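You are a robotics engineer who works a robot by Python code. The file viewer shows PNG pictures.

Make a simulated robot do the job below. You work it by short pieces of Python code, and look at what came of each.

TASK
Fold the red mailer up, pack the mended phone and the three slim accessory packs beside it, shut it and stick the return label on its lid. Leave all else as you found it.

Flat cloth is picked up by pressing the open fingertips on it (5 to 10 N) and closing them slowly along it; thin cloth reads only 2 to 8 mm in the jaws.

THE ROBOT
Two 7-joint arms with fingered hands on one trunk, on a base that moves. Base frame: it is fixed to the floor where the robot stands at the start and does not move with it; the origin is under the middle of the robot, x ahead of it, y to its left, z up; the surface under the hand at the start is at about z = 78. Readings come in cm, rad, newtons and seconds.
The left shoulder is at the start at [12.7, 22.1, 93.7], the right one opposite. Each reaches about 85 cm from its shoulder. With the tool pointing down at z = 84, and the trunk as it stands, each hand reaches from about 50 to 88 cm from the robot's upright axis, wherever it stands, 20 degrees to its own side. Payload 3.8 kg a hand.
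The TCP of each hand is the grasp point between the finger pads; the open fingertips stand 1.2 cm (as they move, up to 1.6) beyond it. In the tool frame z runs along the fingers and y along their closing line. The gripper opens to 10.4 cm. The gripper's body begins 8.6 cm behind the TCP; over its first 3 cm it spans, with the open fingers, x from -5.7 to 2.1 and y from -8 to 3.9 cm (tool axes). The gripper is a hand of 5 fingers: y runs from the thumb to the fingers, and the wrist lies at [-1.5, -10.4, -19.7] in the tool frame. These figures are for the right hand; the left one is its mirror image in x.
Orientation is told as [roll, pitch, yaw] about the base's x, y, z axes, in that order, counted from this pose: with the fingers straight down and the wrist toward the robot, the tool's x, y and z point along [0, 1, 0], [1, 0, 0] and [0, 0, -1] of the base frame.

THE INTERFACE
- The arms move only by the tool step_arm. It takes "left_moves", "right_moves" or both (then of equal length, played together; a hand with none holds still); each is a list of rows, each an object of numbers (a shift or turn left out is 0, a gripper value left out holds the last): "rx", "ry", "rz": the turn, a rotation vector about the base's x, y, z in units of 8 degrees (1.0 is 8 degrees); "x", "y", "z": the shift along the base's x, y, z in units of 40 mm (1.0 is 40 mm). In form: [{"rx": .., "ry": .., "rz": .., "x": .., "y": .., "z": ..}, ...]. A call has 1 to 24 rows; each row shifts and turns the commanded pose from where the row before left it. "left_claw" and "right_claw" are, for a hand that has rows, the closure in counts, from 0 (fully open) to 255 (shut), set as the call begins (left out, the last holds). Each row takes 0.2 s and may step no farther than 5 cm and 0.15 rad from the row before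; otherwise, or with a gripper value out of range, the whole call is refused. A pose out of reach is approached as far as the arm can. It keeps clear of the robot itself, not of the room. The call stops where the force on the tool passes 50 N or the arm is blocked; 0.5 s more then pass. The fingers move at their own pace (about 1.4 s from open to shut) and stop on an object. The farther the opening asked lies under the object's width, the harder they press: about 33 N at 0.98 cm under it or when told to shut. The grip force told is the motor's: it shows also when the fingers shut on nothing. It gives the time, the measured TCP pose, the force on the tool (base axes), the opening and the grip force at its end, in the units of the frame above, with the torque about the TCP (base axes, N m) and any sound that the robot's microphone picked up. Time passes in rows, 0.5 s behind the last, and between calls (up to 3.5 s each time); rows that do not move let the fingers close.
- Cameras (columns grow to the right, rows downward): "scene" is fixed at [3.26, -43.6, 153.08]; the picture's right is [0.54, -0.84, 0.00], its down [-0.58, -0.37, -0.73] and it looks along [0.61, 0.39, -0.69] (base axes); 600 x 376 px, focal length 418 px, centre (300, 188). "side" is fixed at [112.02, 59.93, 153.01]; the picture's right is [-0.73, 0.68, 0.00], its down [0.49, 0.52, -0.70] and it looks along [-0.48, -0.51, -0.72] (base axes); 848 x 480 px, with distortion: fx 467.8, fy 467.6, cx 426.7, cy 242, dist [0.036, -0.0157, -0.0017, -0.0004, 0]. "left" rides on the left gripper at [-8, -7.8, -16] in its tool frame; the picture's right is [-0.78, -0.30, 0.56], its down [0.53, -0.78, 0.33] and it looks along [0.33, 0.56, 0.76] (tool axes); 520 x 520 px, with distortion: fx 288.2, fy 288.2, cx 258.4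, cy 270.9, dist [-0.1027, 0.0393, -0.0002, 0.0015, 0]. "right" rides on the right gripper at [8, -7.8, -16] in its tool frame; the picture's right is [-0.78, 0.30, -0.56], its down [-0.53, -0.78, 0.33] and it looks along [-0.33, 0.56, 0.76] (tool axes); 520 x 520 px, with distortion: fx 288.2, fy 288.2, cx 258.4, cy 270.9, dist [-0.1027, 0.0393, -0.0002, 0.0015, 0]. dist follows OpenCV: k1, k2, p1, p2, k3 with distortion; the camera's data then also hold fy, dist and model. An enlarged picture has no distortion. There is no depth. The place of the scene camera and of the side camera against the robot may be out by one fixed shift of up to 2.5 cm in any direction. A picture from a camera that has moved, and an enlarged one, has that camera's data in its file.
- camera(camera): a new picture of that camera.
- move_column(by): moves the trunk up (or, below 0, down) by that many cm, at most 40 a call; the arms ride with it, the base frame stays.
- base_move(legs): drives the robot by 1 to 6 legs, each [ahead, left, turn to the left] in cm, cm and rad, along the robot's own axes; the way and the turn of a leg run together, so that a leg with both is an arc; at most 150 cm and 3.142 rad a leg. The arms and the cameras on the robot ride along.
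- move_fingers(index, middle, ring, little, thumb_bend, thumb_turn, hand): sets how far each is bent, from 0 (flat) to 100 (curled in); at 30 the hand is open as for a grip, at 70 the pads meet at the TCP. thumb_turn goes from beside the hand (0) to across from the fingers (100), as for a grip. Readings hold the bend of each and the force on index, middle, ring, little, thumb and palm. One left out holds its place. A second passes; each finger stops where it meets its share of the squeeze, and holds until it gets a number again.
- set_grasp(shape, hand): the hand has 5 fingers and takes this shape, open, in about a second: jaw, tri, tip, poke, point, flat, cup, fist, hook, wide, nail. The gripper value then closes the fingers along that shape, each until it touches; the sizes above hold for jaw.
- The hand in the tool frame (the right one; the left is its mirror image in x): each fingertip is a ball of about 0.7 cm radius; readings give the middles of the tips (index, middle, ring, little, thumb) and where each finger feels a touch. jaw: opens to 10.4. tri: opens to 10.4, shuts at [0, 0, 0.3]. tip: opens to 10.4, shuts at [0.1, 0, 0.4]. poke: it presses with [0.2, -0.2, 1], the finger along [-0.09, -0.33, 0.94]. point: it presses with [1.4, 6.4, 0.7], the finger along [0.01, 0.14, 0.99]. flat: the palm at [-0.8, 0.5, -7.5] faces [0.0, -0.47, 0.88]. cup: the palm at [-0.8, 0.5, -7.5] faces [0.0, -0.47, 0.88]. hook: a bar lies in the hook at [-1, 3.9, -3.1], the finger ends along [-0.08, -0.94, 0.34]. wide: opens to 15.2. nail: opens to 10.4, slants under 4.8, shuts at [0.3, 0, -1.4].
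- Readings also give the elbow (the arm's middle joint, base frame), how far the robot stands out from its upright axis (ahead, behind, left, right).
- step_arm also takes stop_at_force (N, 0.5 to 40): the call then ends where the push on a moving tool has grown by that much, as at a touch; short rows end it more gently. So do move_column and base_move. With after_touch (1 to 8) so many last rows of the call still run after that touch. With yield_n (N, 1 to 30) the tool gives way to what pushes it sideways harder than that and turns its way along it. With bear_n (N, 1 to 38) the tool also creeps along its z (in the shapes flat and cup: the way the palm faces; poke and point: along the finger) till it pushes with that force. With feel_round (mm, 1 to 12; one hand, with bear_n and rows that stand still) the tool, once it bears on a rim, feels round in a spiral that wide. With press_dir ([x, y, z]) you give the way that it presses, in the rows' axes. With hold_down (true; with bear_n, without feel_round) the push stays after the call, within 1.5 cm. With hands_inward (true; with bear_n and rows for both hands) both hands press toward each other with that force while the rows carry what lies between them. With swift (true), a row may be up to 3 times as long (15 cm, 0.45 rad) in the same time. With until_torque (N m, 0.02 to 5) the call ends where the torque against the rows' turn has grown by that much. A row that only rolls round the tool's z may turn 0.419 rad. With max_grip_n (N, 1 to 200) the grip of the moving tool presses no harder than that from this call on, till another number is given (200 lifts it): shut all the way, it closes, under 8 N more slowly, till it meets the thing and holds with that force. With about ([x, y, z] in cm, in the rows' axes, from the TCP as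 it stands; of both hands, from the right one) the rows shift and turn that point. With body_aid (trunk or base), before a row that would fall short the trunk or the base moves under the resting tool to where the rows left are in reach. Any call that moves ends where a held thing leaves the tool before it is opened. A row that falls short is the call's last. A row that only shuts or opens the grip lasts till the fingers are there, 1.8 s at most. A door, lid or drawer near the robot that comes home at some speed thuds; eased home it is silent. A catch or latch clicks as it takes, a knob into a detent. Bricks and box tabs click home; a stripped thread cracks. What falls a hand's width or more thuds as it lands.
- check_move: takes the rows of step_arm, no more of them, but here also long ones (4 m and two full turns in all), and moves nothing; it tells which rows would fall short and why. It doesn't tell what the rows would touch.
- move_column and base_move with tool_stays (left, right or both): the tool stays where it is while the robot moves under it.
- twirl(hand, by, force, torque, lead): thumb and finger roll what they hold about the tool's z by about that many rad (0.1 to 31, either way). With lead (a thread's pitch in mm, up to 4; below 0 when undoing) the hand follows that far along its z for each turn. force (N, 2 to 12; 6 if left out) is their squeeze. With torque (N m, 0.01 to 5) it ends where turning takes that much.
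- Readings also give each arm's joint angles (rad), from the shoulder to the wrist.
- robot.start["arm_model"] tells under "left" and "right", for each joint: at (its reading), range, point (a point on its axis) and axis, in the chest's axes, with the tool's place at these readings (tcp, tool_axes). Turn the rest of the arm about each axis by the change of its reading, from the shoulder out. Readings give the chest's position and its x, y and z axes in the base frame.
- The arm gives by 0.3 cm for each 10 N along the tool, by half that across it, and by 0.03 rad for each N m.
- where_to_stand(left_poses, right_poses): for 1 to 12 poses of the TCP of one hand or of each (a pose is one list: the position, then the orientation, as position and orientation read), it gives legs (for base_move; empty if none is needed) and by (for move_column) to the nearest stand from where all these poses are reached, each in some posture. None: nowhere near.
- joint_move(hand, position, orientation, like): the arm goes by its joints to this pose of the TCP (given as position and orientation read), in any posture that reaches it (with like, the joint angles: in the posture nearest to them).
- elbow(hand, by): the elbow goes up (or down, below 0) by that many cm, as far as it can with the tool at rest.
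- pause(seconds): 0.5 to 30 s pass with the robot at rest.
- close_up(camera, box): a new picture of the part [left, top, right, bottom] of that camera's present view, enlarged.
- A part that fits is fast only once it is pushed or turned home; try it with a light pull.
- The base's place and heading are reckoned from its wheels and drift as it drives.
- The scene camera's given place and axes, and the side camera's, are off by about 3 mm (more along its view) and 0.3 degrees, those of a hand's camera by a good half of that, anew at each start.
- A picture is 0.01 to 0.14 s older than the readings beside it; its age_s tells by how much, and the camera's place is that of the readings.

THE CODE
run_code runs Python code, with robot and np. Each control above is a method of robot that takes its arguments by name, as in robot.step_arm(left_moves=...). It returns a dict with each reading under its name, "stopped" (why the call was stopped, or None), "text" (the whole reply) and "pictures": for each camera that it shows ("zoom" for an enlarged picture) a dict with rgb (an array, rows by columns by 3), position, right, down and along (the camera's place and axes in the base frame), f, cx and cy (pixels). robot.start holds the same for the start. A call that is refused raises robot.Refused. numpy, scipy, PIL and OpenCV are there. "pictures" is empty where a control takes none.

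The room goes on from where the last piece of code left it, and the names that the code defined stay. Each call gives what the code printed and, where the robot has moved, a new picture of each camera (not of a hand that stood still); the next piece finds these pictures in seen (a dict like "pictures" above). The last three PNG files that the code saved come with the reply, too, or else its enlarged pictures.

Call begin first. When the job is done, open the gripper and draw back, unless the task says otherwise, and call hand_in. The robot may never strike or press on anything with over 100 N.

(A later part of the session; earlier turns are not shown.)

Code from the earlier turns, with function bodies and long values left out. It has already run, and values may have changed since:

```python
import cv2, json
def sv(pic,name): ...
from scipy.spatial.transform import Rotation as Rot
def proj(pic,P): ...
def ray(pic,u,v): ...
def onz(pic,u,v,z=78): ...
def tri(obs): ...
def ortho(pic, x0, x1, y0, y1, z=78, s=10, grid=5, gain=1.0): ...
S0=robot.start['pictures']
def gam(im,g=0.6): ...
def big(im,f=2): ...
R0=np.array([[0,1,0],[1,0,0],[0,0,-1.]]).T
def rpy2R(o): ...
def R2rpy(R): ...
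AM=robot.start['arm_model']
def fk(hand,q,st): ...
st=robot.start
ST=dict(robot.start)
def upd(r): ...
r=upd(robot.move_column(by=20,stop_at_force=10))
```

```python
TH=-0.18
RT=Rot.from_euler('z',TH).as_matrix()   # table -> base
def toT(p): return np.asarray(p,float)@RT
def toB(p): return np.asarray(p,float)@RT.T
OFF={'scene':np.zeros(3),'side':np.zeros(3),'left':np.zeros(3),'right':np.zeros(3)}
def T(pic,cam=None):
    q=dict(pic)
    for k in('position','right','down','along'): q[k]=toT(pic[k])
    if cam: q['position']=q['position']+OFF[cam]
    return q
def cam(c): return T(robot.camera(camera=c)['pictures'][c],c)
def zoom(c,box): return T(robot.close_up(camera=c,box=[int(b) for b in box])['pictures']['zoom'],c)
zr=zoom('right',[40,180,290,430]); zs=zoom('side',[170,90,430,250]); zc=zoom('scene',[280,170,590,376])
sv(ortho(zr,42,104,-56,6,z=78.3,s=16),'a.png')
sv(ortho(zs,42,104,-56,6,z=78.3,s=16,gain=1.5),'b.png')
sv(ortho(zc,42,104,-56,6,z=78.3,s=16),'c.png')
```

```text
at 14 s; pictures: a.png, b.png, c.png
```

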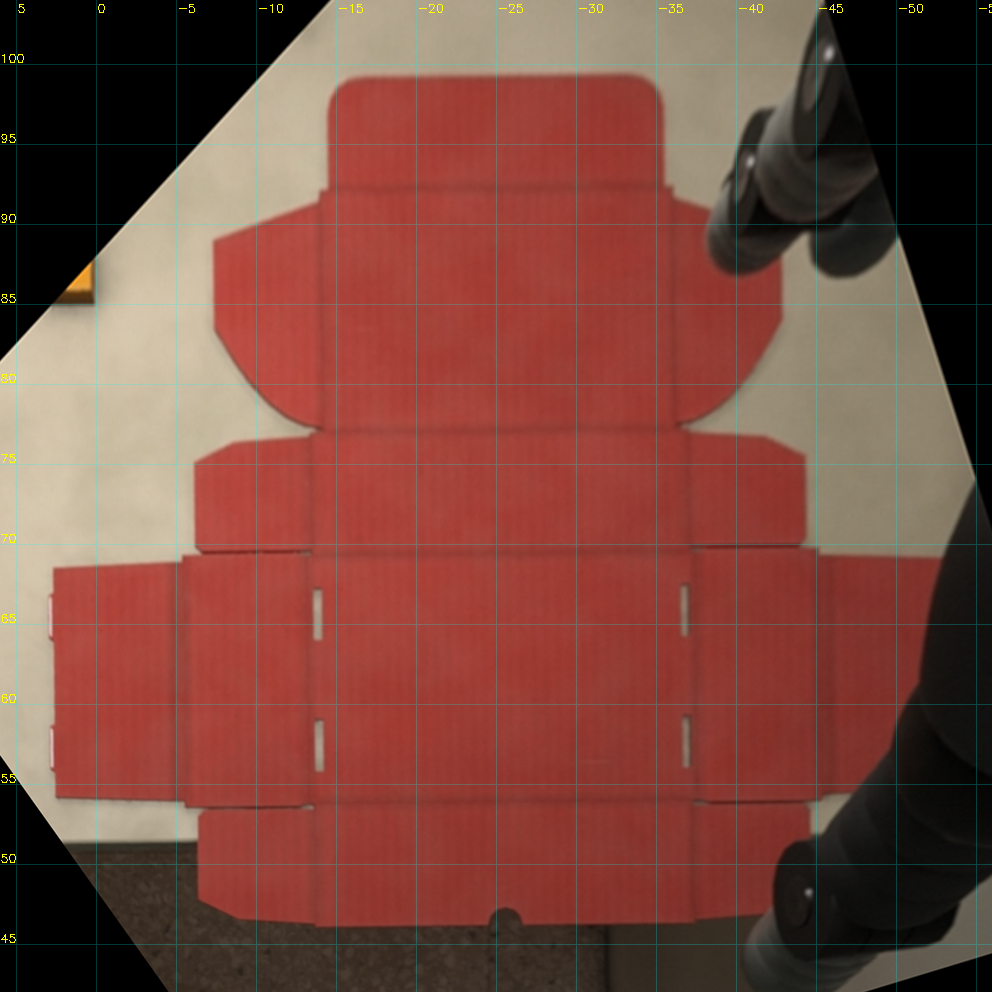

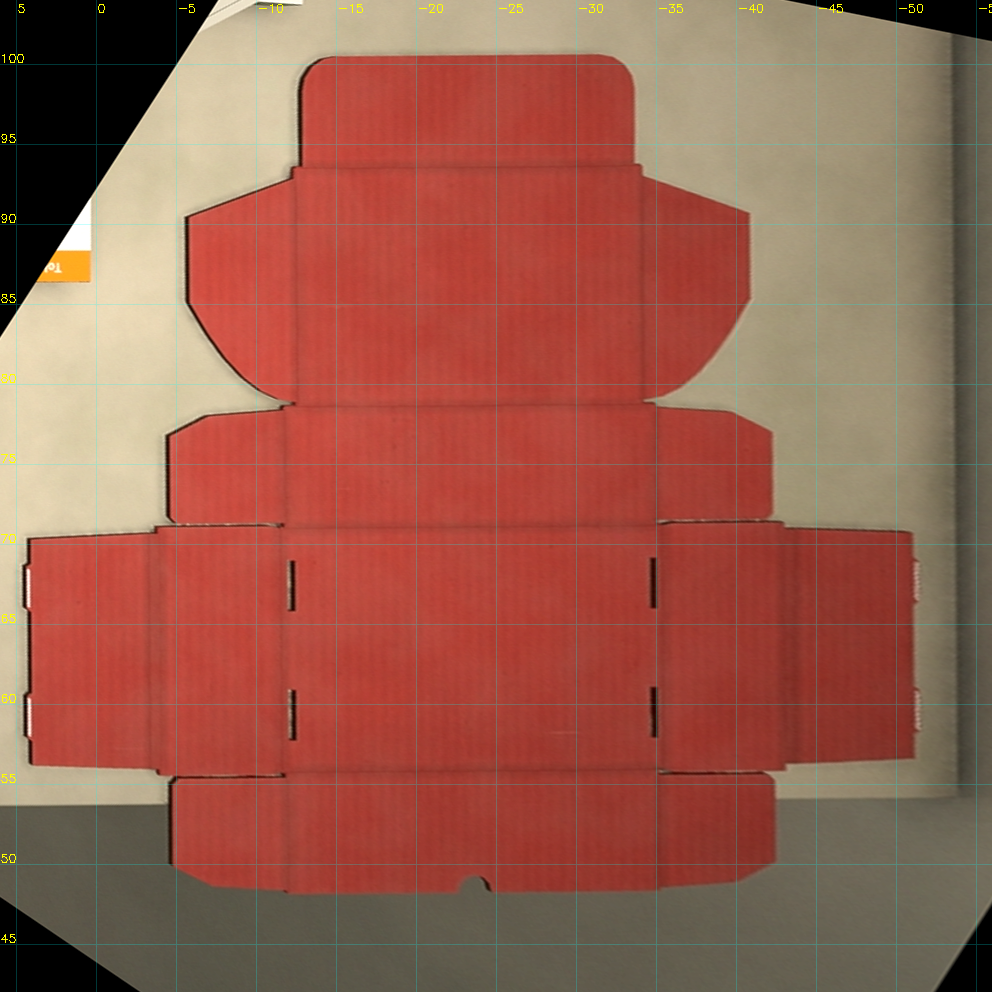

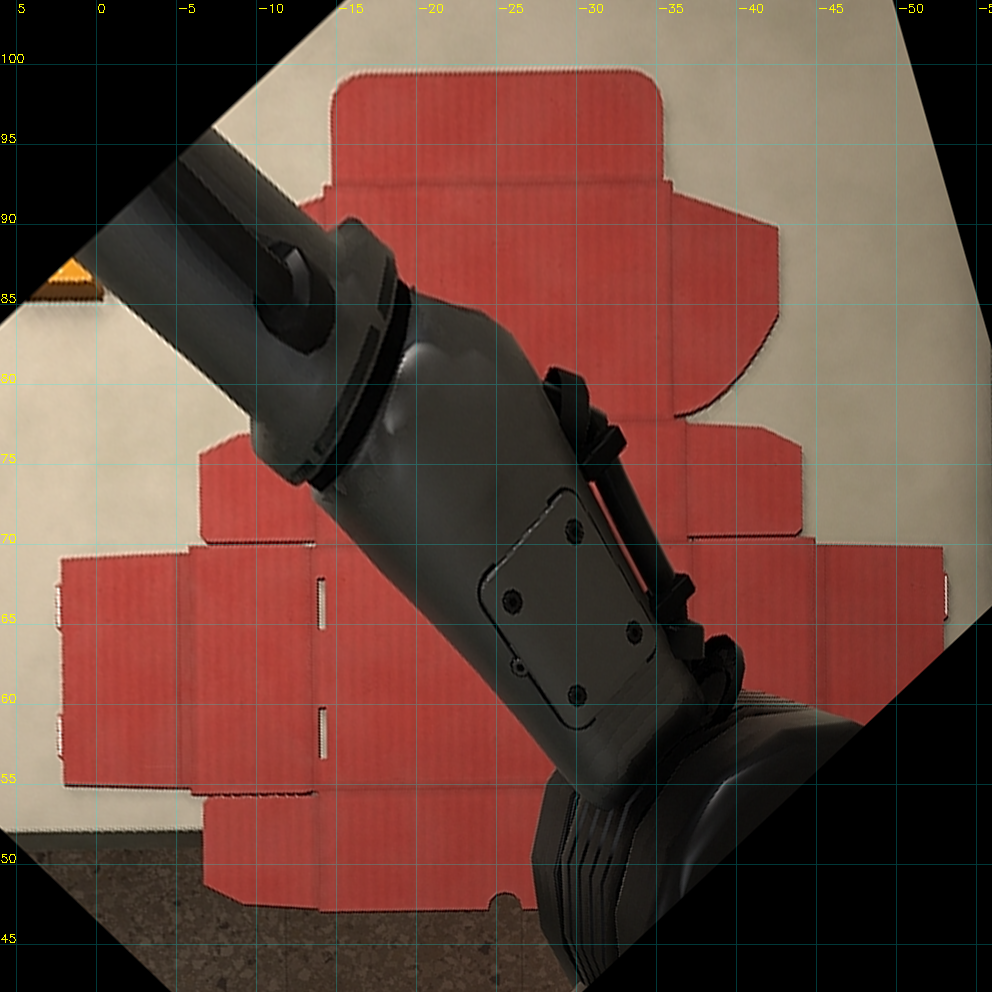

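```python
from scipy.optimize import least_squares
D=np.pi/180
def Rz(a): return Rot.from_euler('z',a*D).as_matrix()
def Ry(a): return Rot.from_euler('y',a*D).as_matrix()
def Rx(a): return Rot.from_euler('x',a*D).as_matrix()
def ori(yaw=0,pitch=0,roll=0):
    # pitch>0: fingers point forward (away from the wrist side), hand more horizontal ; table frame
    return Rz(yaw)@Ry(-pitch)@Rx(roll)@R0
def pose(h): return toT(ST[h+'_position']), RT.T@rpy2R(ST[h+'_orientation'])
def fkT(h,q):
    p,R,pts,ax=fk(h,q,ST); return toT(p),RT.T@R,toT(pts),toT(ax)
def ik(h,p,R,q0,w=0.02,qref=None):
    lo,hi=np.array(AM[h]['range']).T
    qref=np.array(q0 if qref is None else qref)
    def f(q):
        a,b,_,_=fkT(h,q)
        return np.r_[a-p,30*Rot.from_matrix(b@R.T).as_rotvec(),w*(q-qref)]
    s=least_squares(f,np.clip(q0,lo+1e-3,hi-1e-3),bounds=(lo,hi),max_nfev=60)
    return s.x,np.linalg.norm(s.fun[:6])
def margin(h,q):
    lo,hi=np.array(AM[h]['range']).T; return np.minimum(q-lo,hi-q)
def iks(h,p,R,n=14,seed=0):
    rng=np.random.default_rng(seed);lo,hi=np.array(AM[h]['range']).T;out=[]
    for i in range(n):
        q,e=ik(h,np.array(p,float),R,lo+(hi-lo)*rng.uniform(.15,.85,7))
        if e<.1: out.append((q,fkT(h,q)[2][3],margin(h,q).min()))
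    return out
for h,p,R in [('right',[60,-25,82],ori(0,0)),('left',[60,-15,82],ori(-45,0))]:
    print(h)
    for q,e,m in sorted(iks(h,p,R,24),key=lambda t:t[1][2]): print(q,e,round(m,2))
```

```text
right
[ 0.51  0.14 -0.    1.57  0.14 -1.32  0.  ] [ 18.14 -26.16  91.89] 0.54
[ 0.55 -0.17  0.28  1.57 -0.11 -1.32 -0.29] [ 19.14 -17.94  92.47] 0.23
[ 0.52  0.25 -0.11  1.57  0.23 -1.3   0.11] [ 18.06 -29.1   92.5 ] 0.65
[ 0.54  0.36 -0.22  1.57  0.31 -1.27  0.21] [ 18.13 -31.88  93.5 ] 0.74
[ 0.57  0.47 -0.33  1.57  0.39 -1.24  0.31] [ 18.35 -34.47  94.87] 0.77
[ 0.58  0.49 -0.35  1.57  0.41 -1.23  0.32] [ 18.41 -34.94  95.17] 0.78
[ 0.61  0.55 -0.43  1.57  0.45 -1.21  0.38] [ 18.63 -36.36  96.21] 0.8
[ 0.72  0.7  -0.65  1.57 -2.57  1.13 -2.61] [ 19.45 -39.63  99.48] 0.29
[ 0.79  0.77 -0.78  1.57  0.63 -1.08  0.6 ] [ 19.95 -40.9  101.3 ] 0.92
[ 0.89  0.83 -0.93  1.57 -2.46  1.04 -2.47] [ 20.53 -41.96 103.26] 0.4
[ 1.03  0.88 -1.14  1.57  0.74 -0.97  0.76] [ 21.34 -42.95 105.9 ] 0.95
[ 1.2   0.92 -1.36  1.57 -2.34  0.9  -2.29] [ 22.2  -43.51 108.54] 0.52
[ 1.26  0.92 -1.45  1.57 -2.32  0.88 -2.26] [ 22.55 -43.62 109.59] 0.54
[ 1.62  0.89 -1.94  1.57  0.92 -0.72  1.06] [ 24.5  -43.16 115.09] 0.63
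[ 1.64  0.89 -1.96  1.57  0.92 -0.72  1.07] [ 24.6  -43.09 115.38] 0.6
[-1.06  2.57  0.46  1.57  1.   -0.38  1.52] [ 28.44 -36.93 124.74] 0.0
left
[ 0.91 -0.4  -0.34  0.82  0.16 -1.07 -0.3 ] [ 25.11   9.79 100.81] 0.0
[ 0.92 -0.36 -0.42  0.82  0.23 -1.06 -0.26] [ 25.57  10.58 100.83] 0.04
[ 0.94 -0.32 -0.51  0.82 -2.83  1.05  2.92] [ 26.13  11.46 100.96] 0.03
[ 0.95 -0.32 -0.52  0.82  0.32 -1.05 -0.21] [ 26.22  11.6  100.99] 0.08
[ 0.95 -0.31 -0.54  0.82  0.33 -1.05 -0.2 ] [ 26.32  11.76 101.02] 0.09
[ 0.99 -0.26 -0.67  0.82  0.45 -1.02 -0.14] [ 27.14  12.93 101.44] 0.15
[ 0.99 -0.26 -0.67  0.82 -2.69  1.02  3.  ] [ 27.15  12.94 101.45] 0.0
[ 1.05 -0.19 -0.85  0.82  0.6  -0.98 -0.06] [ 28.26  14.38 102.36] 0.21
[ 1.15 -0.13 -1.08  0.82  0.79 -0.92  0.04] [ 29.61  15.81 103.98] 0.27
[ 1.17 -0.11 -1.14  0.82  0.84 -0.9   0.06] [ 29.93  16.1  104.47] 0.29
[ 1.19 -0.11 -1.17  0.82  0.87 -0.89  0.07] [ 30.14  16.27 104.8 ] 0.29
[ 1.2  -0.1  -1.19  0.82  0.89 -0.88  0.08] [ 30.23  16.34 104.96] 0.3
[ 1.31 -0.07 -1.43  0.82 -2.05  0.8  -2.99] [ 31.32  16.99 107.19] 0.01
[ 1.39 -0.07 -1.59  0.82 -1.91  0.73 -2.95] [ 31.93  17.1  108.89] 0.05
[ 1.42 -0.07 -1.66  0.82 -1.85  0.71 -2.93] [ 32.12  17.06 109.57] 0.07
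[ 1.45 -0.08 -1.72  0.82 -1.79  0.68 -2.92] [ 32.29  16.98 110.26] 0.08
[ 1.53 -0.09 -1.89  0.82 -1.62  0.6  -2.91] [ 32.61  16.53 112.08] 0.09
[ 1.54 -0.1  -1.91  0.82  1.53 -0.6   0.23] [ 32.62  16.49 112.2 ] 0.3
at 14 s; pictures: none, as the robot has not moved
```

```python
from scipy.spatial.transform import Slerp
CMD={}
def sync(*hs):
    for h in (hs or ('left','right')): CMD[h]=pose(h)
sync()
def tips(h):
    p,R=pose(h); return np.array(ST[h+'_fingertips'])@R.T+p
def Fo(h): return toT(ST[h+'_ft_force'])
def ypr(R):
    e=Rot.from_matrix(R@R0.T).as_euler('ZYX')/D; return np.array([e[0],-e[1],e[2]])
def show(*hs):
    for h in (hs or ('left','right')):
        p,R=pose(h)
        print(h[0].upper(),'p',p,'ypr',ypr(R).round(1),'F',Fo(h).round(1),'w',ST[h+'_gripper_width'],'ff',ST[h+'_finger forces'],'elb',toT(ST[h+'_elbow']).round(0),'q',np.array(ST[h+'_joint angles']))
KNOWN=set(robot.start.keys())
def extra(r):
    ls=[l for l in r['text'].split('\n') if l.split(':')[0] not in KNOWN and l.strip()]
    if ls: print('  >>',' | '.join(ls))
    elif r.get('stopped'): print('  >> stopped',r['stopped'])
def mkrow(a,b):
    d=toB(b[0]-a[0])/4; w=toB(Rot.from_matrix(b[1]@a[1].T).as_rotvec())/(8*D)
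    return dict(x=float(d[0]),y=float(d[1]),z=float(d[2]),rx=float(w[0]),ry=float(w[1]),rz=float(w[2]))
def interp(a,b,t):
    w=Rot.from_matrix(b[1]@a[1].T).as_rotvec()
    return (a[0]+(b[0]-a[0])*t,Rot.from_rotvec(w*t).as_matrix()@a[1])
def nsteps(a,b,v,w):
    return max(1,int(np.ceil(np.linalg.norm(b[0]-a[0])/v-1e-6)),int(np.ceil(np.linalg.norm(Rot.from_matrix(b[1]@a[1].T).as_rotvec())/(w*D)-1e-6)))
def play(paths,check=False,**kw):
    # paths: {hand:[(p,R),...]} one pose a row
    n=len(next(iter(paths.values())));r=None
    for i in range(0,n,24):
        a={}
        for h,P in paths.items():
            seq=[CMD[h]]+list(P[i:i+24]); a[h+'_moves']=[mkrow(x,y) for x,y in zip(seq[:-1],seq[1:])]
        r=upd(robot.step_arm(**a,**kw));extra(r)
        if r['stopped']:
            sync(*paths.keys());return r
        for h,P in paths.items(): CMD[h]=P[min(i+24,n)-1]
    if 'bear_n' in kw or 'yield_n' in kw: sync(*paths.keys())
    return r
def tgt(h,t):
    if isinstance(t,tuple):
        p,R=t
    else: p,R=t,None
    return (CMD[h][0] if p is None else np.array(p,float), CMD[h][1] if R is None else R)
def plan(way,v=2.5,w=6):
    # way: list of {hand:target}
    hs=sorted({h for x in way for h in x});cur={h:CMD[h] for h in hs};P={h:[] for h in hs}
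    for x in way:
        nx={}
        for h in hs:
            t=x.get(h)
            if t is None: nx[h]=cur[h];continue
            p,R=t if isinstance(t,tuple) else (t,None)
            nx[h]=(cur[h][0] if p is None else np.array(p,float),cur[h][1] if R is None else R)
        n=max(nsteps(cur[h],nx[h],v,w) for h in hs)
        for h in hs: P[h]+=[interp(cur[h],nx[h],(k+1)/n) for k in range(n)]
        cur=nx
    return P
def go(L=None,R=None,v=2.5,w=6,**kw):
    x={}
    if L is not None:x['left']=L
    if R is not None:x['right']=R
    return play(plan([x],v,w),**kw)
def mv(h,*ts,v=2.5,w=6,**kw): return play(plan([{h:t} for t in ts],v,w),**kw)
def rel(h,d,**kw): return mv(h,CMD[h][0]+np.array(d,float),**kw)
def fing(h,**kw):
    r=upd(robot.move_fingers(hand=h,**kw));extra(r);return r
def shape(h,s):
    r=upd(robot.set_grasp(hand=h,shape=s));extra(r);return r
def wait(t=0.5):
    r=upd(robot.pause(seconds=t));extra(r);return r
show()
go(L=([50,20,113],ori(0,0)),R=([48,-20,114],ori(0,0)));show();print(ST['stands out'])
go(L=([52,18,100],ori(0,0)),R=([52,-20,100],ori(0,0)));show();print(ST['stands out'])
```

```text
L p [ 41.83  24.34 123.61] ypr [-0.1 -0.1  0.1] F [-0.6  0.3 -0.4] w 10.38 ff [0.1, 0.0, 0.0, 0.1, 0.0, 0.1] elb [ 21.  46. 120.] q [ 1.67  1.02 -0.66  2.03  1.4  -2.    0.82]
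R p [ 45.45 -19.47 125.7 ] ypr [-0.1 -0.1  0.1] F [-0.3  0.2 -0.2] w 10.37 ff [0.0, 0.0, 0.0, 0.0, 0.1, 0.0] elb [ 25. -42. 121.] q [ 1.79  0.8  -0.79  1.87  1.3  -2.01  0.86]
  >> left joints allow a turn about the tool's z of: [2.443, -2.443] | right joints allow a turn about the tool's z of: [2.443, -2.793]
L p [ 50.04  20.09 112.98] ypr [-0.1 -0.1  0.1] F [0.2 0.5 0.3] w 10.38 ff [0.0, 0.0, 0.0, 0.0, 0.1, 0.1] elb [ 23.  45. 116.] q [ 1.54  0.97 -0.93  2.    1.18 -1.7   0.87]
R p [ 47.98 -19.83 113.84] ypr [-0.1 -0.1  0.1] F [-0.8 -0.1 -0.8] w 10.38 ff [0.0, 0.0, 0.0, 0.0, 0.1, 0.1] elb [ 22. -45. 118.] q [ 1.62  1.01 -0.98  2.06  1.24 -1.7   0.92]
[57.5, 34.6, 52.6, 53.1]
  >> left joints allow a turn about the tool's z of: [3.491, -2.269] | right joints allow a turn about the tool's z of: [2.443, -3.491]
L p [52.04 18.06 99.82] ypr [-0.1 -0.2  0.1] F [-1.   0.1  0.5] w 10.38 ff [0.0, 0.0, 0.0, 0.1, 0.0, 0.1] elb [ 22.  45. 112.] q [ 1.33  0.99 -1.11  2.05  0.94 -1.44  0.97]
R p [ 51.9  -19.86  99.97] ypr [-0.1 -0.2  0.1] F [0.  0.  0.1] w 10.38 ff [0.1, 0.0, 0.0, 0.1, 0.1, 0.0] elb [ 20. -46. 114.] q [ 1.4   1.05 -1.17  2.05  0.98 -1.39  0.96]
[59.6, 34.6, 52.5, 53.5]
at 18 s; pictures: scene, right, left, side
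```

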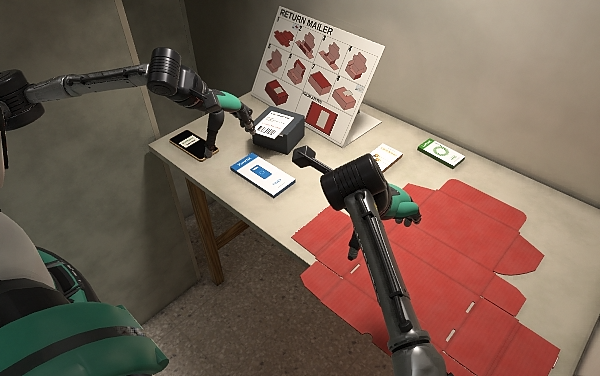

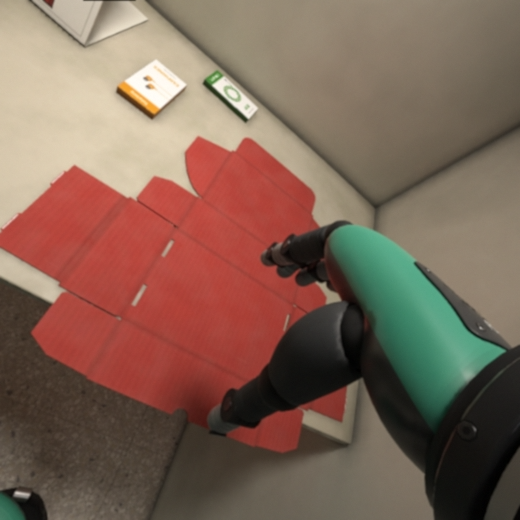

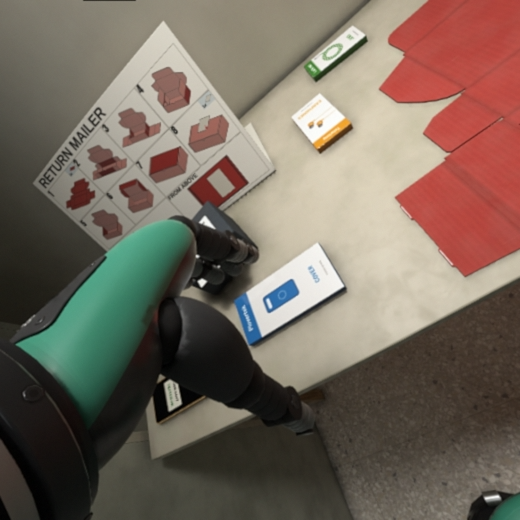

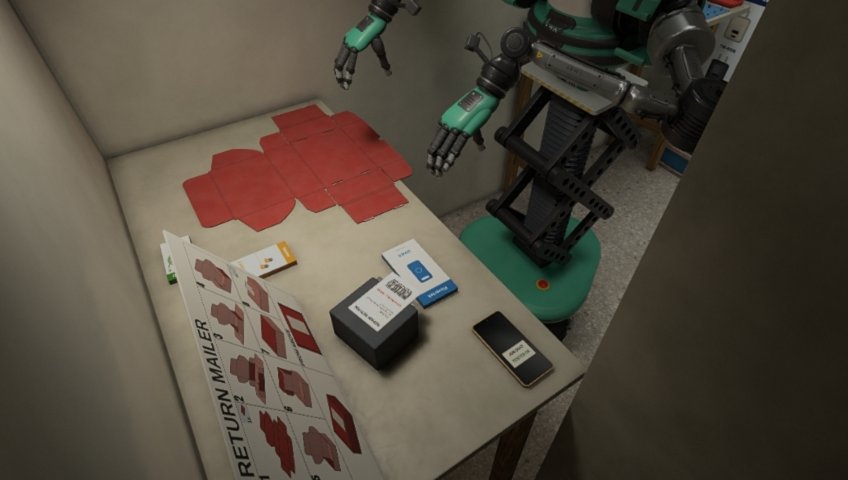

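```python
KNOWN|={"left joints allow a turn about the tool's z of","right joints allow a turn about the tool's z of"}
for h in('left','right'):
    r=upd(robot.elbow(hand=h,by=-12));extra(r)
show();print(ST['stands out'])
FT={}
for b in (0,10,20,30,40,50,60,70,85,100):
    fing('right',index=b,middle=b,ring=b,little=b,thumb_bend=0,thumb_turn=0)
    FT[b]=np.array(ST['right_fingertips']);print(b,ST['right_bend'],FT[b].tolist())
fing('right',index=0,middle=0,ring=0,little=0)
TT={}
for tt in (0,50,100):
  for b in (0,15,30,50,70,100):
    fing('right',thumb_bend=b,thumb_turn=tt);TT[(tt,b)]=np.array(ST['right_fingertips'][4]);print(tt,b,ST['right_bend'][4:],TT[(tt,b)])
```

```text
L p [52.04 18.06 99.85] ypr [-0.1 -0.1 -0.1] F [-0.2 -0.4 -0.7] w 10.38 ff [0.0, 0.0, 0.0, 0.0, 0.0, 0.0] elb [ 22.  38. 101.] q [ 0.82  0.62 -0.47  2.05  0.59 -1.76  0.65]
R p [ 51.98 -20.04  99.95] ypr [-0.1 -0.1  0.2] F [ 0.   0.5 -0.8] w 10.38 ff [0.0, 0.0, 0.1, 0.1, 0.0, 0.1] elb [ 21. -39. 101.] q [ 0.81  0.69 -0.45  2.05  0.64 -1.72  0.64]
[59.6, 34.6, 45.8, 47.4]
  >> left_mean force: [0.22, -0.16, 0.15] | right_mean force: [0.11, 0.27, 0.04]
0 [11.0, 3.0, 0.0, 11.0, 4.0, 62.0] [[1.05, 8.56, -1.35], [-1.09, 10.31, -1.55], [-3.34, 9.71, -2.44], [-5.12, 6.92, -2.8], [5.81, -7.71, -2.38]]
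  >> left_mean force: [0.12, -0.29, -0.08] | right_mean force: [-0.18, 0.0, 0.17]
10 [10.0, 10.0, 10.0, 9.0, 4.0, 15.0] [[1.11, 8.62, -1.28], [-0.93, 9.22, -0.69], [-3.13, 8.65, -1.42], [-5.0, 7.17, -2.99], [10.23, -5.51, -7.19]]
  >> left_mean force: [-0.17, 0.1, 0.02] | right_mean force: [0.1, -0.21, 0.12]
20 [20.0, 20.0, 20.0, 19.0, 0.0, 6.0] [[0.81, 7.31, -0.39], [-1.06, 7.57, 0.07], [-2.85, 7.43, -0.57], [-4.53, 6.47, -2.42], [10.7, -4.59, -8.94]]
  >> left_mean force: [0.32, 0.31, 0.13] | right_mean force: [-0.02, 0.0, -0.17]
30 [33.0, 30.0, 30.0, 29.0, 0.0, 6.0] [[0.6, 5.41, 0.36], [-1.06, 5.87, 0.29], [-2.84, 5.93, -0.03], [-4.44, 5.69, -1.87], [10.7, -4.59, -8.94]]
  >> left_mean force: [-0.01, -0.04, 0.1] | right_mean force: [-0.25, -0.3, 0.07]
40 [32.0, 40.0, 40.0, 40.0, 0.0, 6.0] [[0.58, 5.65, 0.3], [-1.1, 4.64, 0.43], [-2.76, 4.63, 0.02], [-4.33, 4.65, -1.46], [10.7, -4.59, -8.94]]
  >> left_mean force: [0.08, 0.21, -0.14] | right_mean force: [0.0, -0.06, -0.17]
50 [46.0, 50.0, 50.0, 42.0, 0.0, 6.0] [[0.58, 3.66, 0.52], [-1.18, 3.3, 0.4], [-2.79, 3.38, 0.07], [-4.49, 4.37, -1.26], [10.7, -4.59, -8.94]]
  >> left_mean force: [-0.15, -0.01, -0.17] | right_mean force: [0.2, 0.0, -0.05]
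60 [60.0, 60.0, 60.0, 51.0, 0.0, 6.0] [[0.57, 1.96, 0.49], [-1.08, 1.93, 0.37], [-2.8, 2.08, 0.01], [-4.48, 3.31, -1.07], [10.7, -4.59, -8.94]]
  >> left_mean force: [0.26, -0.1, -0.11] | right_mean force: [-0.14, -0.33, 0.08]
70 [69.0, 70.0, 70.0, 68.0, 0.0, 6.0] [[0.59, 0.69, 0.36], [-1.11, 0.73, 0.44], [-2.81, 0.82, 0.05], [-4.1, 1.23, -1.19], [10.7, -4.59, -8.94]]
  >> left_mean force: [0.07, 0.1, 0.15] | right_mean force: [-0.25, 0.1, 0.07]
85 [77.0, 82.0, 82.0, 80.0, 0.0, 6.0] [[0.47, -0.89, -0.78], [-0.79, -1.3, -2.02], [-2.43, -1.63, -2.41], [-3.99, -1.16, -2.57], [10.7, -4.59, -8.94]]
  >> left_mean force: [0.09, 0.05, 0.04] | right_mean force: [0.0, 0.02, -0.09]
100 [88.0, 96.0, 96.0, 91.0, 0.0, 5.0] [[0.37, -1.83, -3.37], [-1.0, -1.27, -5.12], [-2.38, -1.68, -5.56], [-3.33, -2.09, -4.99], [10.7, -4.59, -8.94]]
  >> left_mean force: [0.06, -0.04, -0.1] | right_mean force: [0.37, -0.03, 0.15]
  >> left_mean force: [0.05, 0.03, -0.01] | right_mean force: [0.01, -0.14, 0.1]
0 0 [0.0, 5.0] [10.7  -4.59 -8.94]
  >> left_mean force: [-0.03, -0.12, 0.0] | right_mean force: [0.16, 0.02, 0.08]
0 15 [15.0, 7.0] [10.75 -3.87 -8.59]
  >> left_mean force: [0.26, -0.05, -0.06] | right_mean force: [-0.1, 0.12, -0.05]
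0 30 [30.0, 1.0] [10.74 -2.79 -7.98]
  >> left_mean force: [0.23, -0.14, 0.15] | right_mean force: [-0.01, 0.09, 0.01]
0 50 [40.0, 12.0] [10.   -0.61 -7.25]
  >> left_mean force: [-0.06, 0.05, 0.04] | right_mean force: [0.16, 0.19, 0.09]
0 70 [77.0, 14.0] [ 9.12  1.68 -6.3 ]
  >> left_mean force: [-0.08, 0.12, 0.01] | right_mean force: [-0.01, 0.16, 0.18]
0 100 [100.0, 3.0] [ 3.91  4.3  -5.23]
  >> left_mean force: [0.09, -0.03, -0.03] | right_mean force: [0.02, -0.06, 0.09]
50 0 [2.0, 37.0] [ 7.84 -6.98 -3.72]
  >> left_mean force: [0.1, 0.2, -0.06] | right_mean force: [0.02, -0.12, -0.06]
50 15 [23.0, 50.0] [ 7.12 -6.68 -2.74]
  >> left_mean force: [0.22, 0.2, -0.01] | right_mean force: [-0.39, -0.22, -0.03]
50 30 [31.0, 50.0] [ 7.16 -5.42 -2.06]
  >> left_mean force: [0.17, -0.1, 0.02] | right_mean force: [-0.05, 0.08, 0.09]
50 50 [32.0, 55.0] [ 7.02 -4.67 -1.68]
  >> left_mean force: [0.05, 0.29, 0.05] | right_mean force: [-0.06, -0.07, -0.08]
50 70 [32.0, 46.0] [ 6.29 -1.82 -1.06]
  >> left_mean force: [0.08, 0.04, 0.27] | right_mean force: [-0.15, -0.08, 0.0]
50 100 [100.0, 26.0] [ 3.21  3.68 -4.01]
  >> left_mean force: [-0.06, 0.01, 0.0] | right_mean force: [0.33, 0.06, -0.01]
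100 0 [2.0, 48.0] [ 7.16 -7.25 -2.98]
  >> left_mean force: [0.03, -0.06, 0.13] | right_mean force: [-0.11, 0.1, -0.17]
100 15 [24.0, 94.0] [ 0.84 -7.2  -0.3 ]
  >> left_mean force: [-0.03, -0.05, -0.02] | right_mean force: [-0.01, 0.13, 0.28]
100 30 [32.0, 100.0] [-0.02 -5.99  0.05]
  >> left_mean force: [0.2, -0.24, -0.46] | right_mean force: [0.14, 0.04, -0.11]
100 50 [32.0, 100.0] [-0.16 -4.64  0.43]
  >> left_mean force: [-0.05, -0.1, 0.08] | right_mean force: [0.3, 0.12, 0.21]
100 70 [32.0, 100.0] [-0.07 -1.43  0.55]
  >> left_mean force: [-0.03, 0.01, -0.15] | right_mean force: [-0.13, 0.03, 0.05]
100 100 [82.0, 81.0] [ 0.61  2.11 -0.78]
at 54 s; pictures: scene, right, side
```

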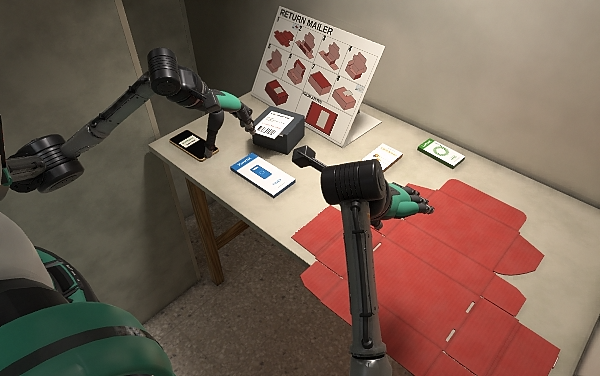

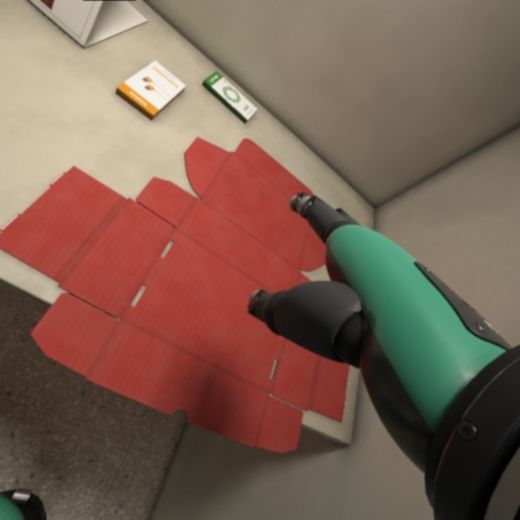

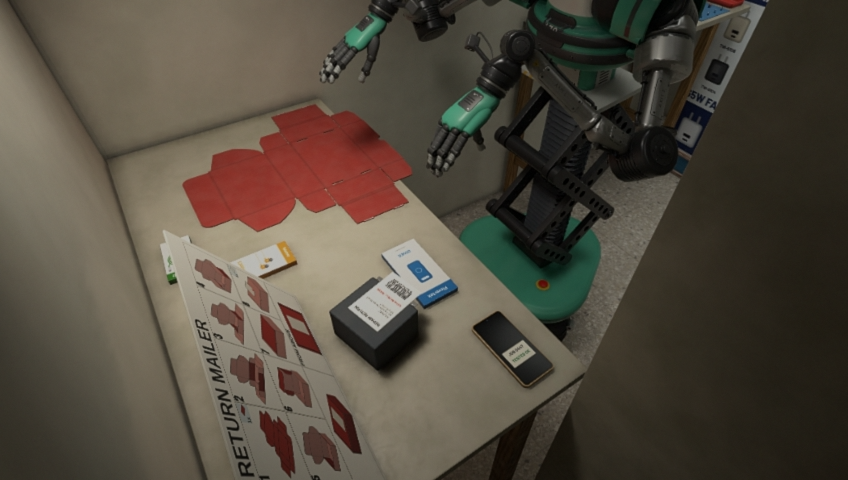

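```python
KNOWN|={'left_mean force','right_mean force'}
def zat(c,P,rad=60,aspect=None):
    base=T(S0[c],c) if c in('scene','side') else cam(c)
    u,v=proj(base,np.array(P,float));H,W=base['rgb'].shape[:2]
    a=W/H
    rx=rad*a;ry=rad
    u=min(max(u,rx),W-rx);v=min(max(v,ry),H-ry)
    return zoom(c,[u-rx,v-ry,u+rx,v+ry])
mv('right',([58,-15,95],ori(-50,0)));show('right')
ims=[]
for s in ('jaw','flat','poke','point','hook','nail'):
    shape('right',s);wait(1)
    print(s,ST['right_bend'],ST['right_fingertips'])
    z=zat('side',[55,-12,104],65)
    ims.append(gam(z['rgb'][:,150:700]))
sv(np.vstack([np.hstack(ims[:3]),np.hstack(ims[3:])]),'a.png')
```

```text
R p [ 58.01 -14.86  94.94] ypr [-50.    0.2   0.1] F [-0.5 -0.4  0.1] w 5.08 ff [0.0, 0.1, 0.0, 0.0, 0.1, 0.0] elb [ 28. -29. 103.] q [ 1.06  0.32 -0.82  1.56  0.19 -2.    1.42]
jaw [33.0, 30.0, 30.0, 31.0, 30.0, 97.0] [[0.61, 5.37, 0.39], [-1.08, 5.93, 0.41], [-2.8, 6.09, 0.01], [-4.3, 5.62, -1.9], [0.02, -5.98, 0.22]]
flat [0.0, 0.0, 0.0, 0.0, 71.0, 0.0] [[1.18, 9.65, -2.55], [-1.09, 10.67, -2.0], [-3.34, 9.84, -2.39], [-5.57, 7.52, -3.64], [4.06, 5.6, -4.68]]
poke [71.0, 93.0, 95.0, 96.0, 100.0, 100.0] [[0.24, 0.14, 0.39], [-0.86, -0.28, -4.71], [-2.48, -0.8, -5.46], [-3.77, -0.75, -6.17], [0.6, -0.34, -4.14]]
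point [29.0, 100.0, 100.0, 100.0, 99.0, 87.0] [[1.34, 5.94, 0.35], [-1.07, -0.71, -5.82], [-2.46, -1.0, -6.22], [-3.66, -0.99, -6.73], [1.81, 3.13, -2.7]]
hook [59.0, 53.0, 58.0, 67.0, 73.0, 13.0] [[0.85, 3.34, -1.66], [-1.16, 3.63, -0.93], [-2.77, 3.09, -1.59], [-4.56, 2.26, -3.1], [4.98, 4.89, -4.2]]
nail [30.0, 93.0, 95.0, 96.0, 34.0, 97.0] [[-0.09, 5.88, 0.26], [-0.94, -0.43, -4.72], [-2.59, -0.69, -5.44], [-3.53, -0.96, -6.22], [0.02, -5.95, 0.1]]
at 70 s; pictures: scene, right, side, a.png
```

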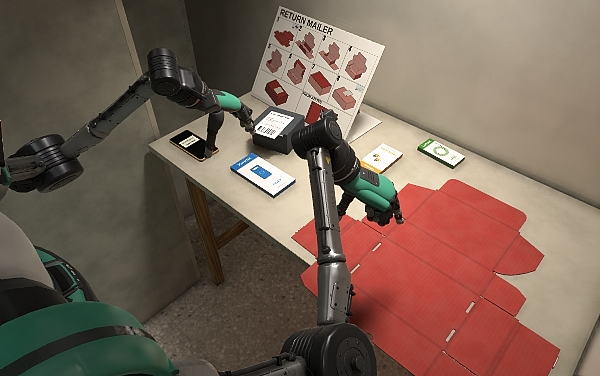

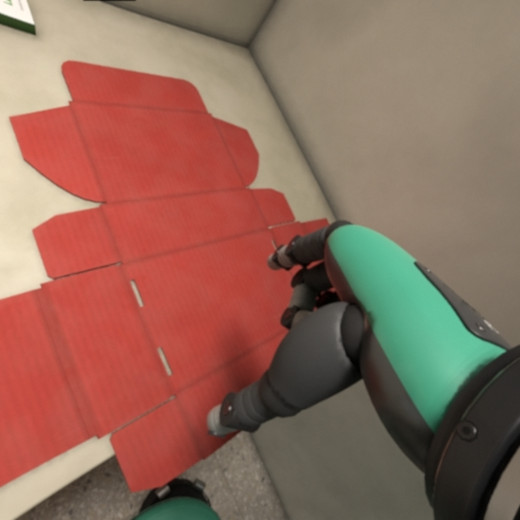

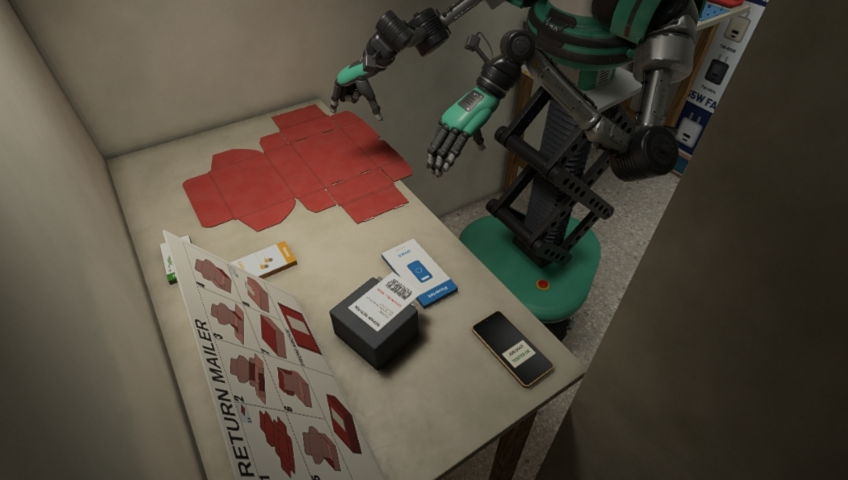

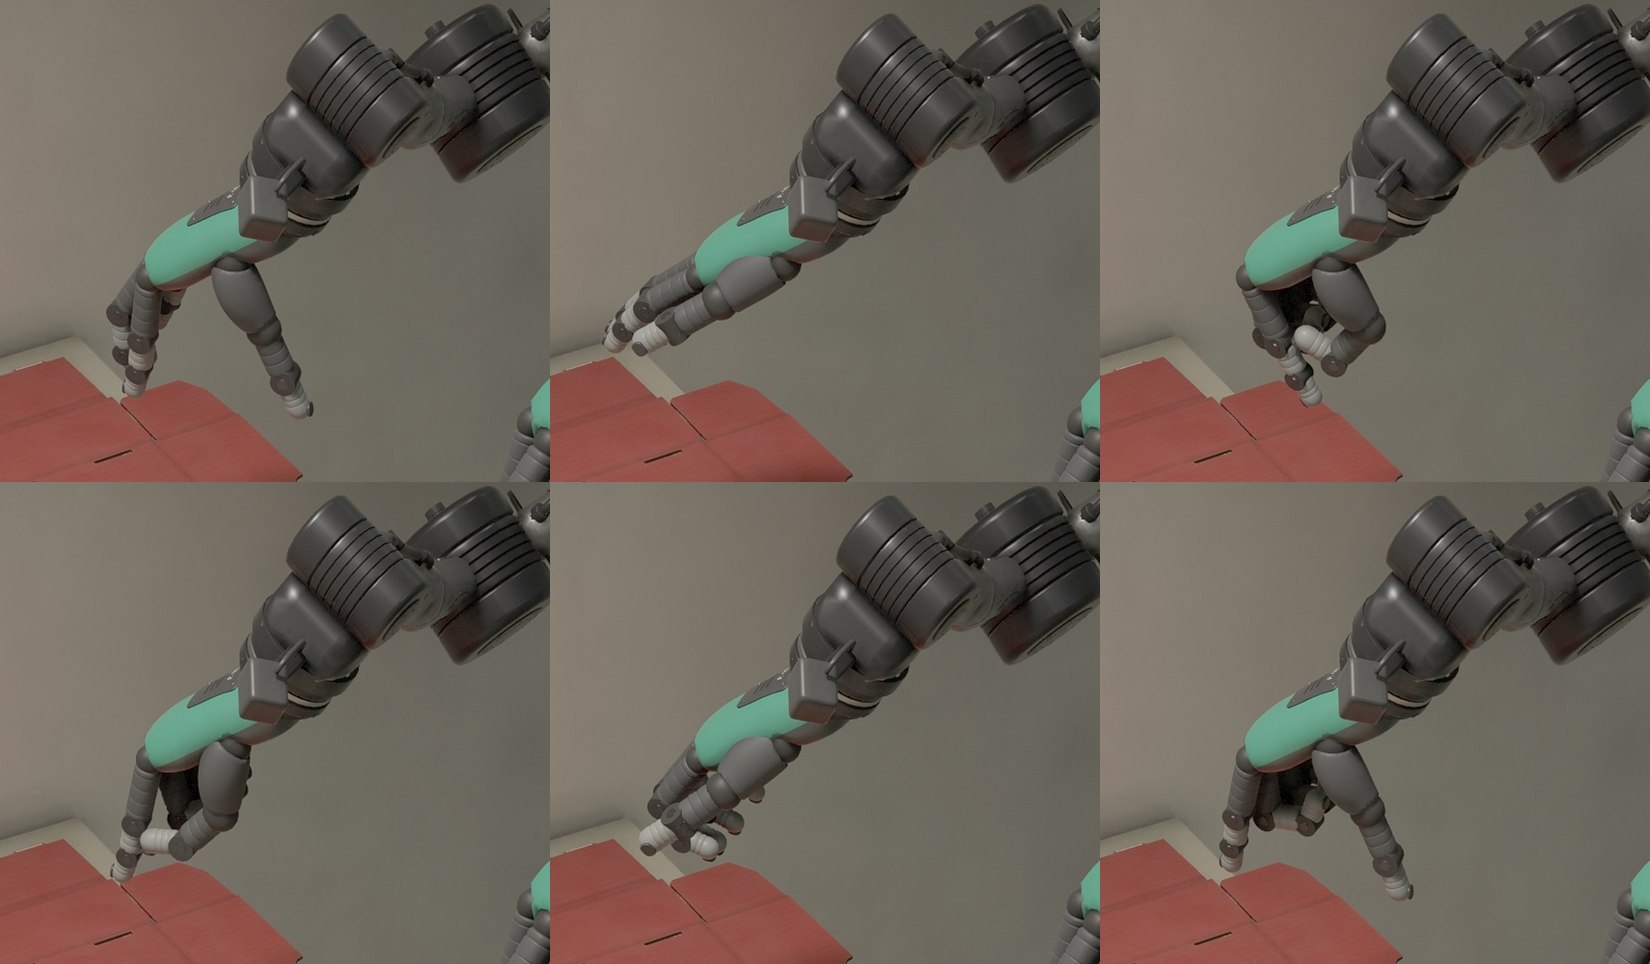

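```python
shape('right','jaw')
mv('right',([56,-15,95],ori(10,0)))
r=upd(robot.base_move(legs=[[5,-3,0],[0,0,-0.2]],stop_at_force=10));extra(r);sync()
print(toT(ST['robot x, y, heading'][:2]+[0]),ST['robot x, y, heading'][2]-TH,ST['stands out']);show()
mv('right',([61.7,-25.3,90],ori(0,0)),[61.7,-25.3,81.5]);show('right')
mv('right',[61.7,-25.3,78],v=0.25,stop_at_force=2);show('right');print(tips('right'))
r=wait(1);print(r['text'])
```

```text
[ 4.9 -3.   0. ] -0.20500000000000002 [63.8, 38.0, 45.8, 46.5]
L p [59.32  4.32 99.86] ypr [-11.5  -0.   -0.1] F [ 0.3  0.8 -0.1] w 10.38 ff [0.0, 0.1, 0.1, 0.0, 0.0, 0.0] elb [ 34.  30. 100.] q [ 0.82  0.62 -0.47  2.05  0.59 -1.76  0.65]
R p [ 56.83 -28.62  95.03] ypr [-1.5  0.3 -0.1] F [-1.4  0.  -0.5] w 9.73 ff [0.0, 0.0, 0.0, 0.0, 0.1, 0.0] elb [ 20. -45. 103.] q [ 0.92  0.67 -0.71  1.86  0.68 -1.46  0.59]
R p [ 61.46 -25.22  81.49] ypr [ 0.2 -0.1 -0. ] F [0.5 0.1 0.9] w 9.73 ff [0.1, 0.0, 0.1, 0.1, 0.0, 0.1] elb [ 21. -40.  99.] q [ 0.84  0.48 -0.85  1.51  0.5  -1.15  0.54]
  >> stopped in row 10 (right hand): the force on the tool changed by as much as was asked; the commanded pose now lies on the row's line, as far along as the tool got
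R p [ 61.68 -25.23  79.42] ypr [ 0.1 -0.1 -0.1] F [-0.5  0.4  0.2] w 9.74 ff [0.1, 0.1, 0.1, 0.0, 0.0, 0.0] elb [ 21. -40.  98.] q [ 0.82  0.46 -0.86  1.47  0.48 -1.1   0.54]
[[ 67.31 -24.6   79.  ]
 [ 67.54 -26.27  78.96]
 [ 67.7  -28.05  79.4 ]
 [ 67.46 -29.53  81.36]
 [ 55.73 -25.23  79.33]]
clock: 84.2
left_position: [59.14, -6.33, 99.85]
left_orientation: [-0.001, 0.0, -0.381]
left_ft_force: [-0.5, -0.7, 0.4]
left_mean force: [-0.14, -0.14, 0.08]
left_torque: [0.01, 0.0, 0.01]
left_gripper_width: 10.38
left_gripper_force: 0.1
left_shape: jaw
left_bend: [30.0, 30.0, 30.0, 30.0, 30.0, 97.0]
left_finger forces: [0.0, 0.0, 0.0, 0.0, 0.0, 0.0]
left_fingertips: [[-0.5, 5.82, 0.29], [1.06, 5.9, 0.44], [2.79, 6.0, -0.01], [4.3, 5.64, -1.91], [0.01, -5.91, 0.27]]
left_joint angles: [0.819, 0.625, -0.469, 2.047, 0.59, -1.756, 0.649]
left_elbow: [38.79, 23.33, 100.27]
right_position: [56.18, -35.86, 79.44]
right_orientation: [0.0, 0.001, -0.178]
right_ft_force: [-0.2, 0.8, 0.2]
right_mean force: [0.15, 0.01, 0.14]
right_torque: [0.0, 0.0, 0.01]
right_gripper_width: 9.74
right_gripper_force: 0.0
right_shape: jaw
right_bend: [31.0, 30.0, 30.0, 31.0, 34.0, 97.0]
right_finger forces: [0.0, 0.0, 0.0, 0.0, 0.0, 0.1]
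right_fingertips: [[0.62, 5.63, 0.41], [-1.05, 5.85, 0.46], [-2.83, 6.01, 0.02], [-4.31, 5.77, -1.94], [0.02, -5.95, 0.1]]
right_joint angles: [0.822, 0.463, -0.857, 1.468, 0.485, -1.103, 0.538]
right_elbow: [13.63, -43.06, 98.21]
trunk travel left (down, up): [-25.0, 20.6]
robot x, y, heading: [4.28, -3.83, -0.385]
stands out: [67.9, 38.0, 45.8, 41.1]
chest position: [4.49, -3.77, 117.77]
chest axes: [[0.9222, -0.3699, -0.1127], [0.3723, 0.9281, 0.0], [0.1046, -0.0419, 0.9936]]
at 84 s; pictures: scene, right, left, side
```

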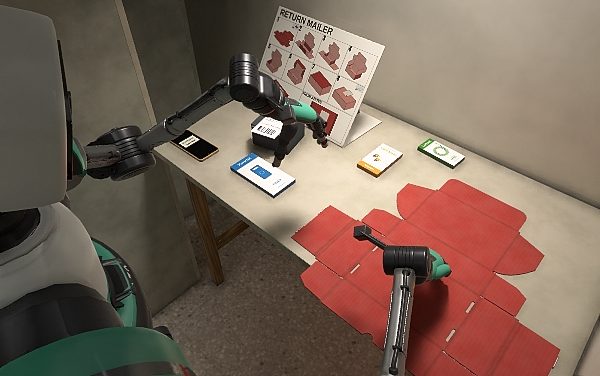

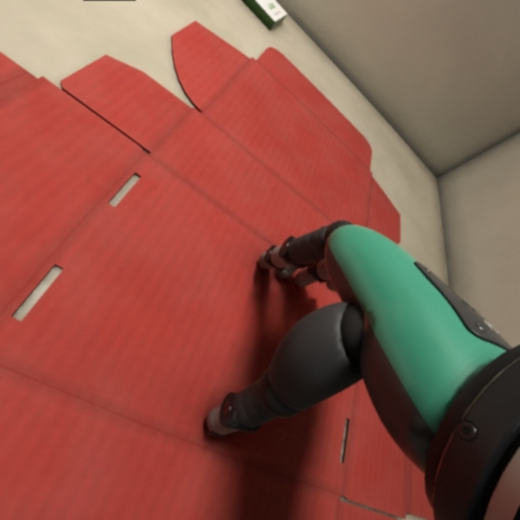

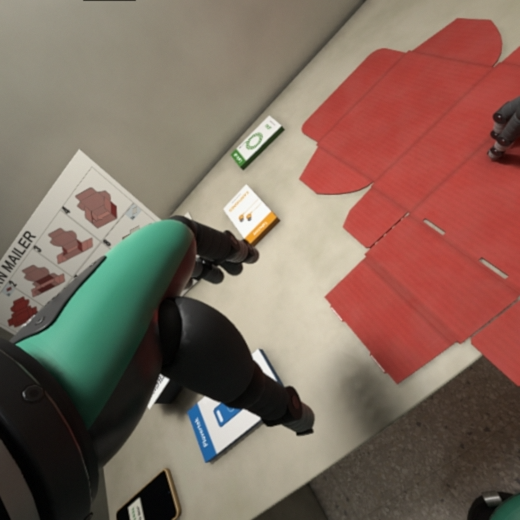

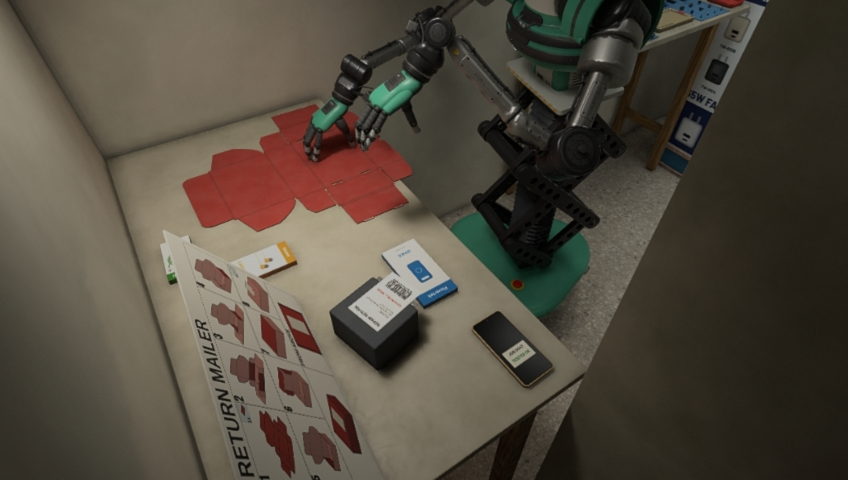

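```python
mv('right',[61.7,-25.3,84],([56,-32,98],ori(0,0)))
pl=zoom('left',[250,0,520,270]);pl2=zoom('left',[290,170,520,400]);pr=cam('right')
zs=zoom('side',[170,90,430,250]); zc=zoom('scene',[280,170,590,376])
sv(ortho(pl,42,104,-56,6,z=78.2,s=16),'a.png')
sv(ortho(pl2,42,104,-56,6,z=78.2,s=16),'b.png')
sv(ortho(pr,42,104,-56,6,z=78.2,s=16),'c.png')
show()
```

```text
L p [59.31  4.37 99.87] ypr [-11.5  -0.   -0.1] F [-0.6 -0.3  0.1] w 10.38 ff [0.1, 0.0, 0.0, 0.1, 0.0, 0.0] elb [ 34.  30. 100.] q [ 0.82  0.62 -0.47  2.05  0.59 -1.76  0.65]
R p [ 56.19 -31.85  98.04] ypr [-0.3  0.1  0.1] F [-0.3  0.2  0.2] w 9.74 ff [0.0, 0.0, 0.0, 0.0, 0.0, 0.0] elb [ 19. -47. 103.] q [ 0.95  0.73 -0.63  1.87  0.79 -1.49  0.5 ]
at 89 s; pictures: scene, right, side, a.png, b.png, c.png
```

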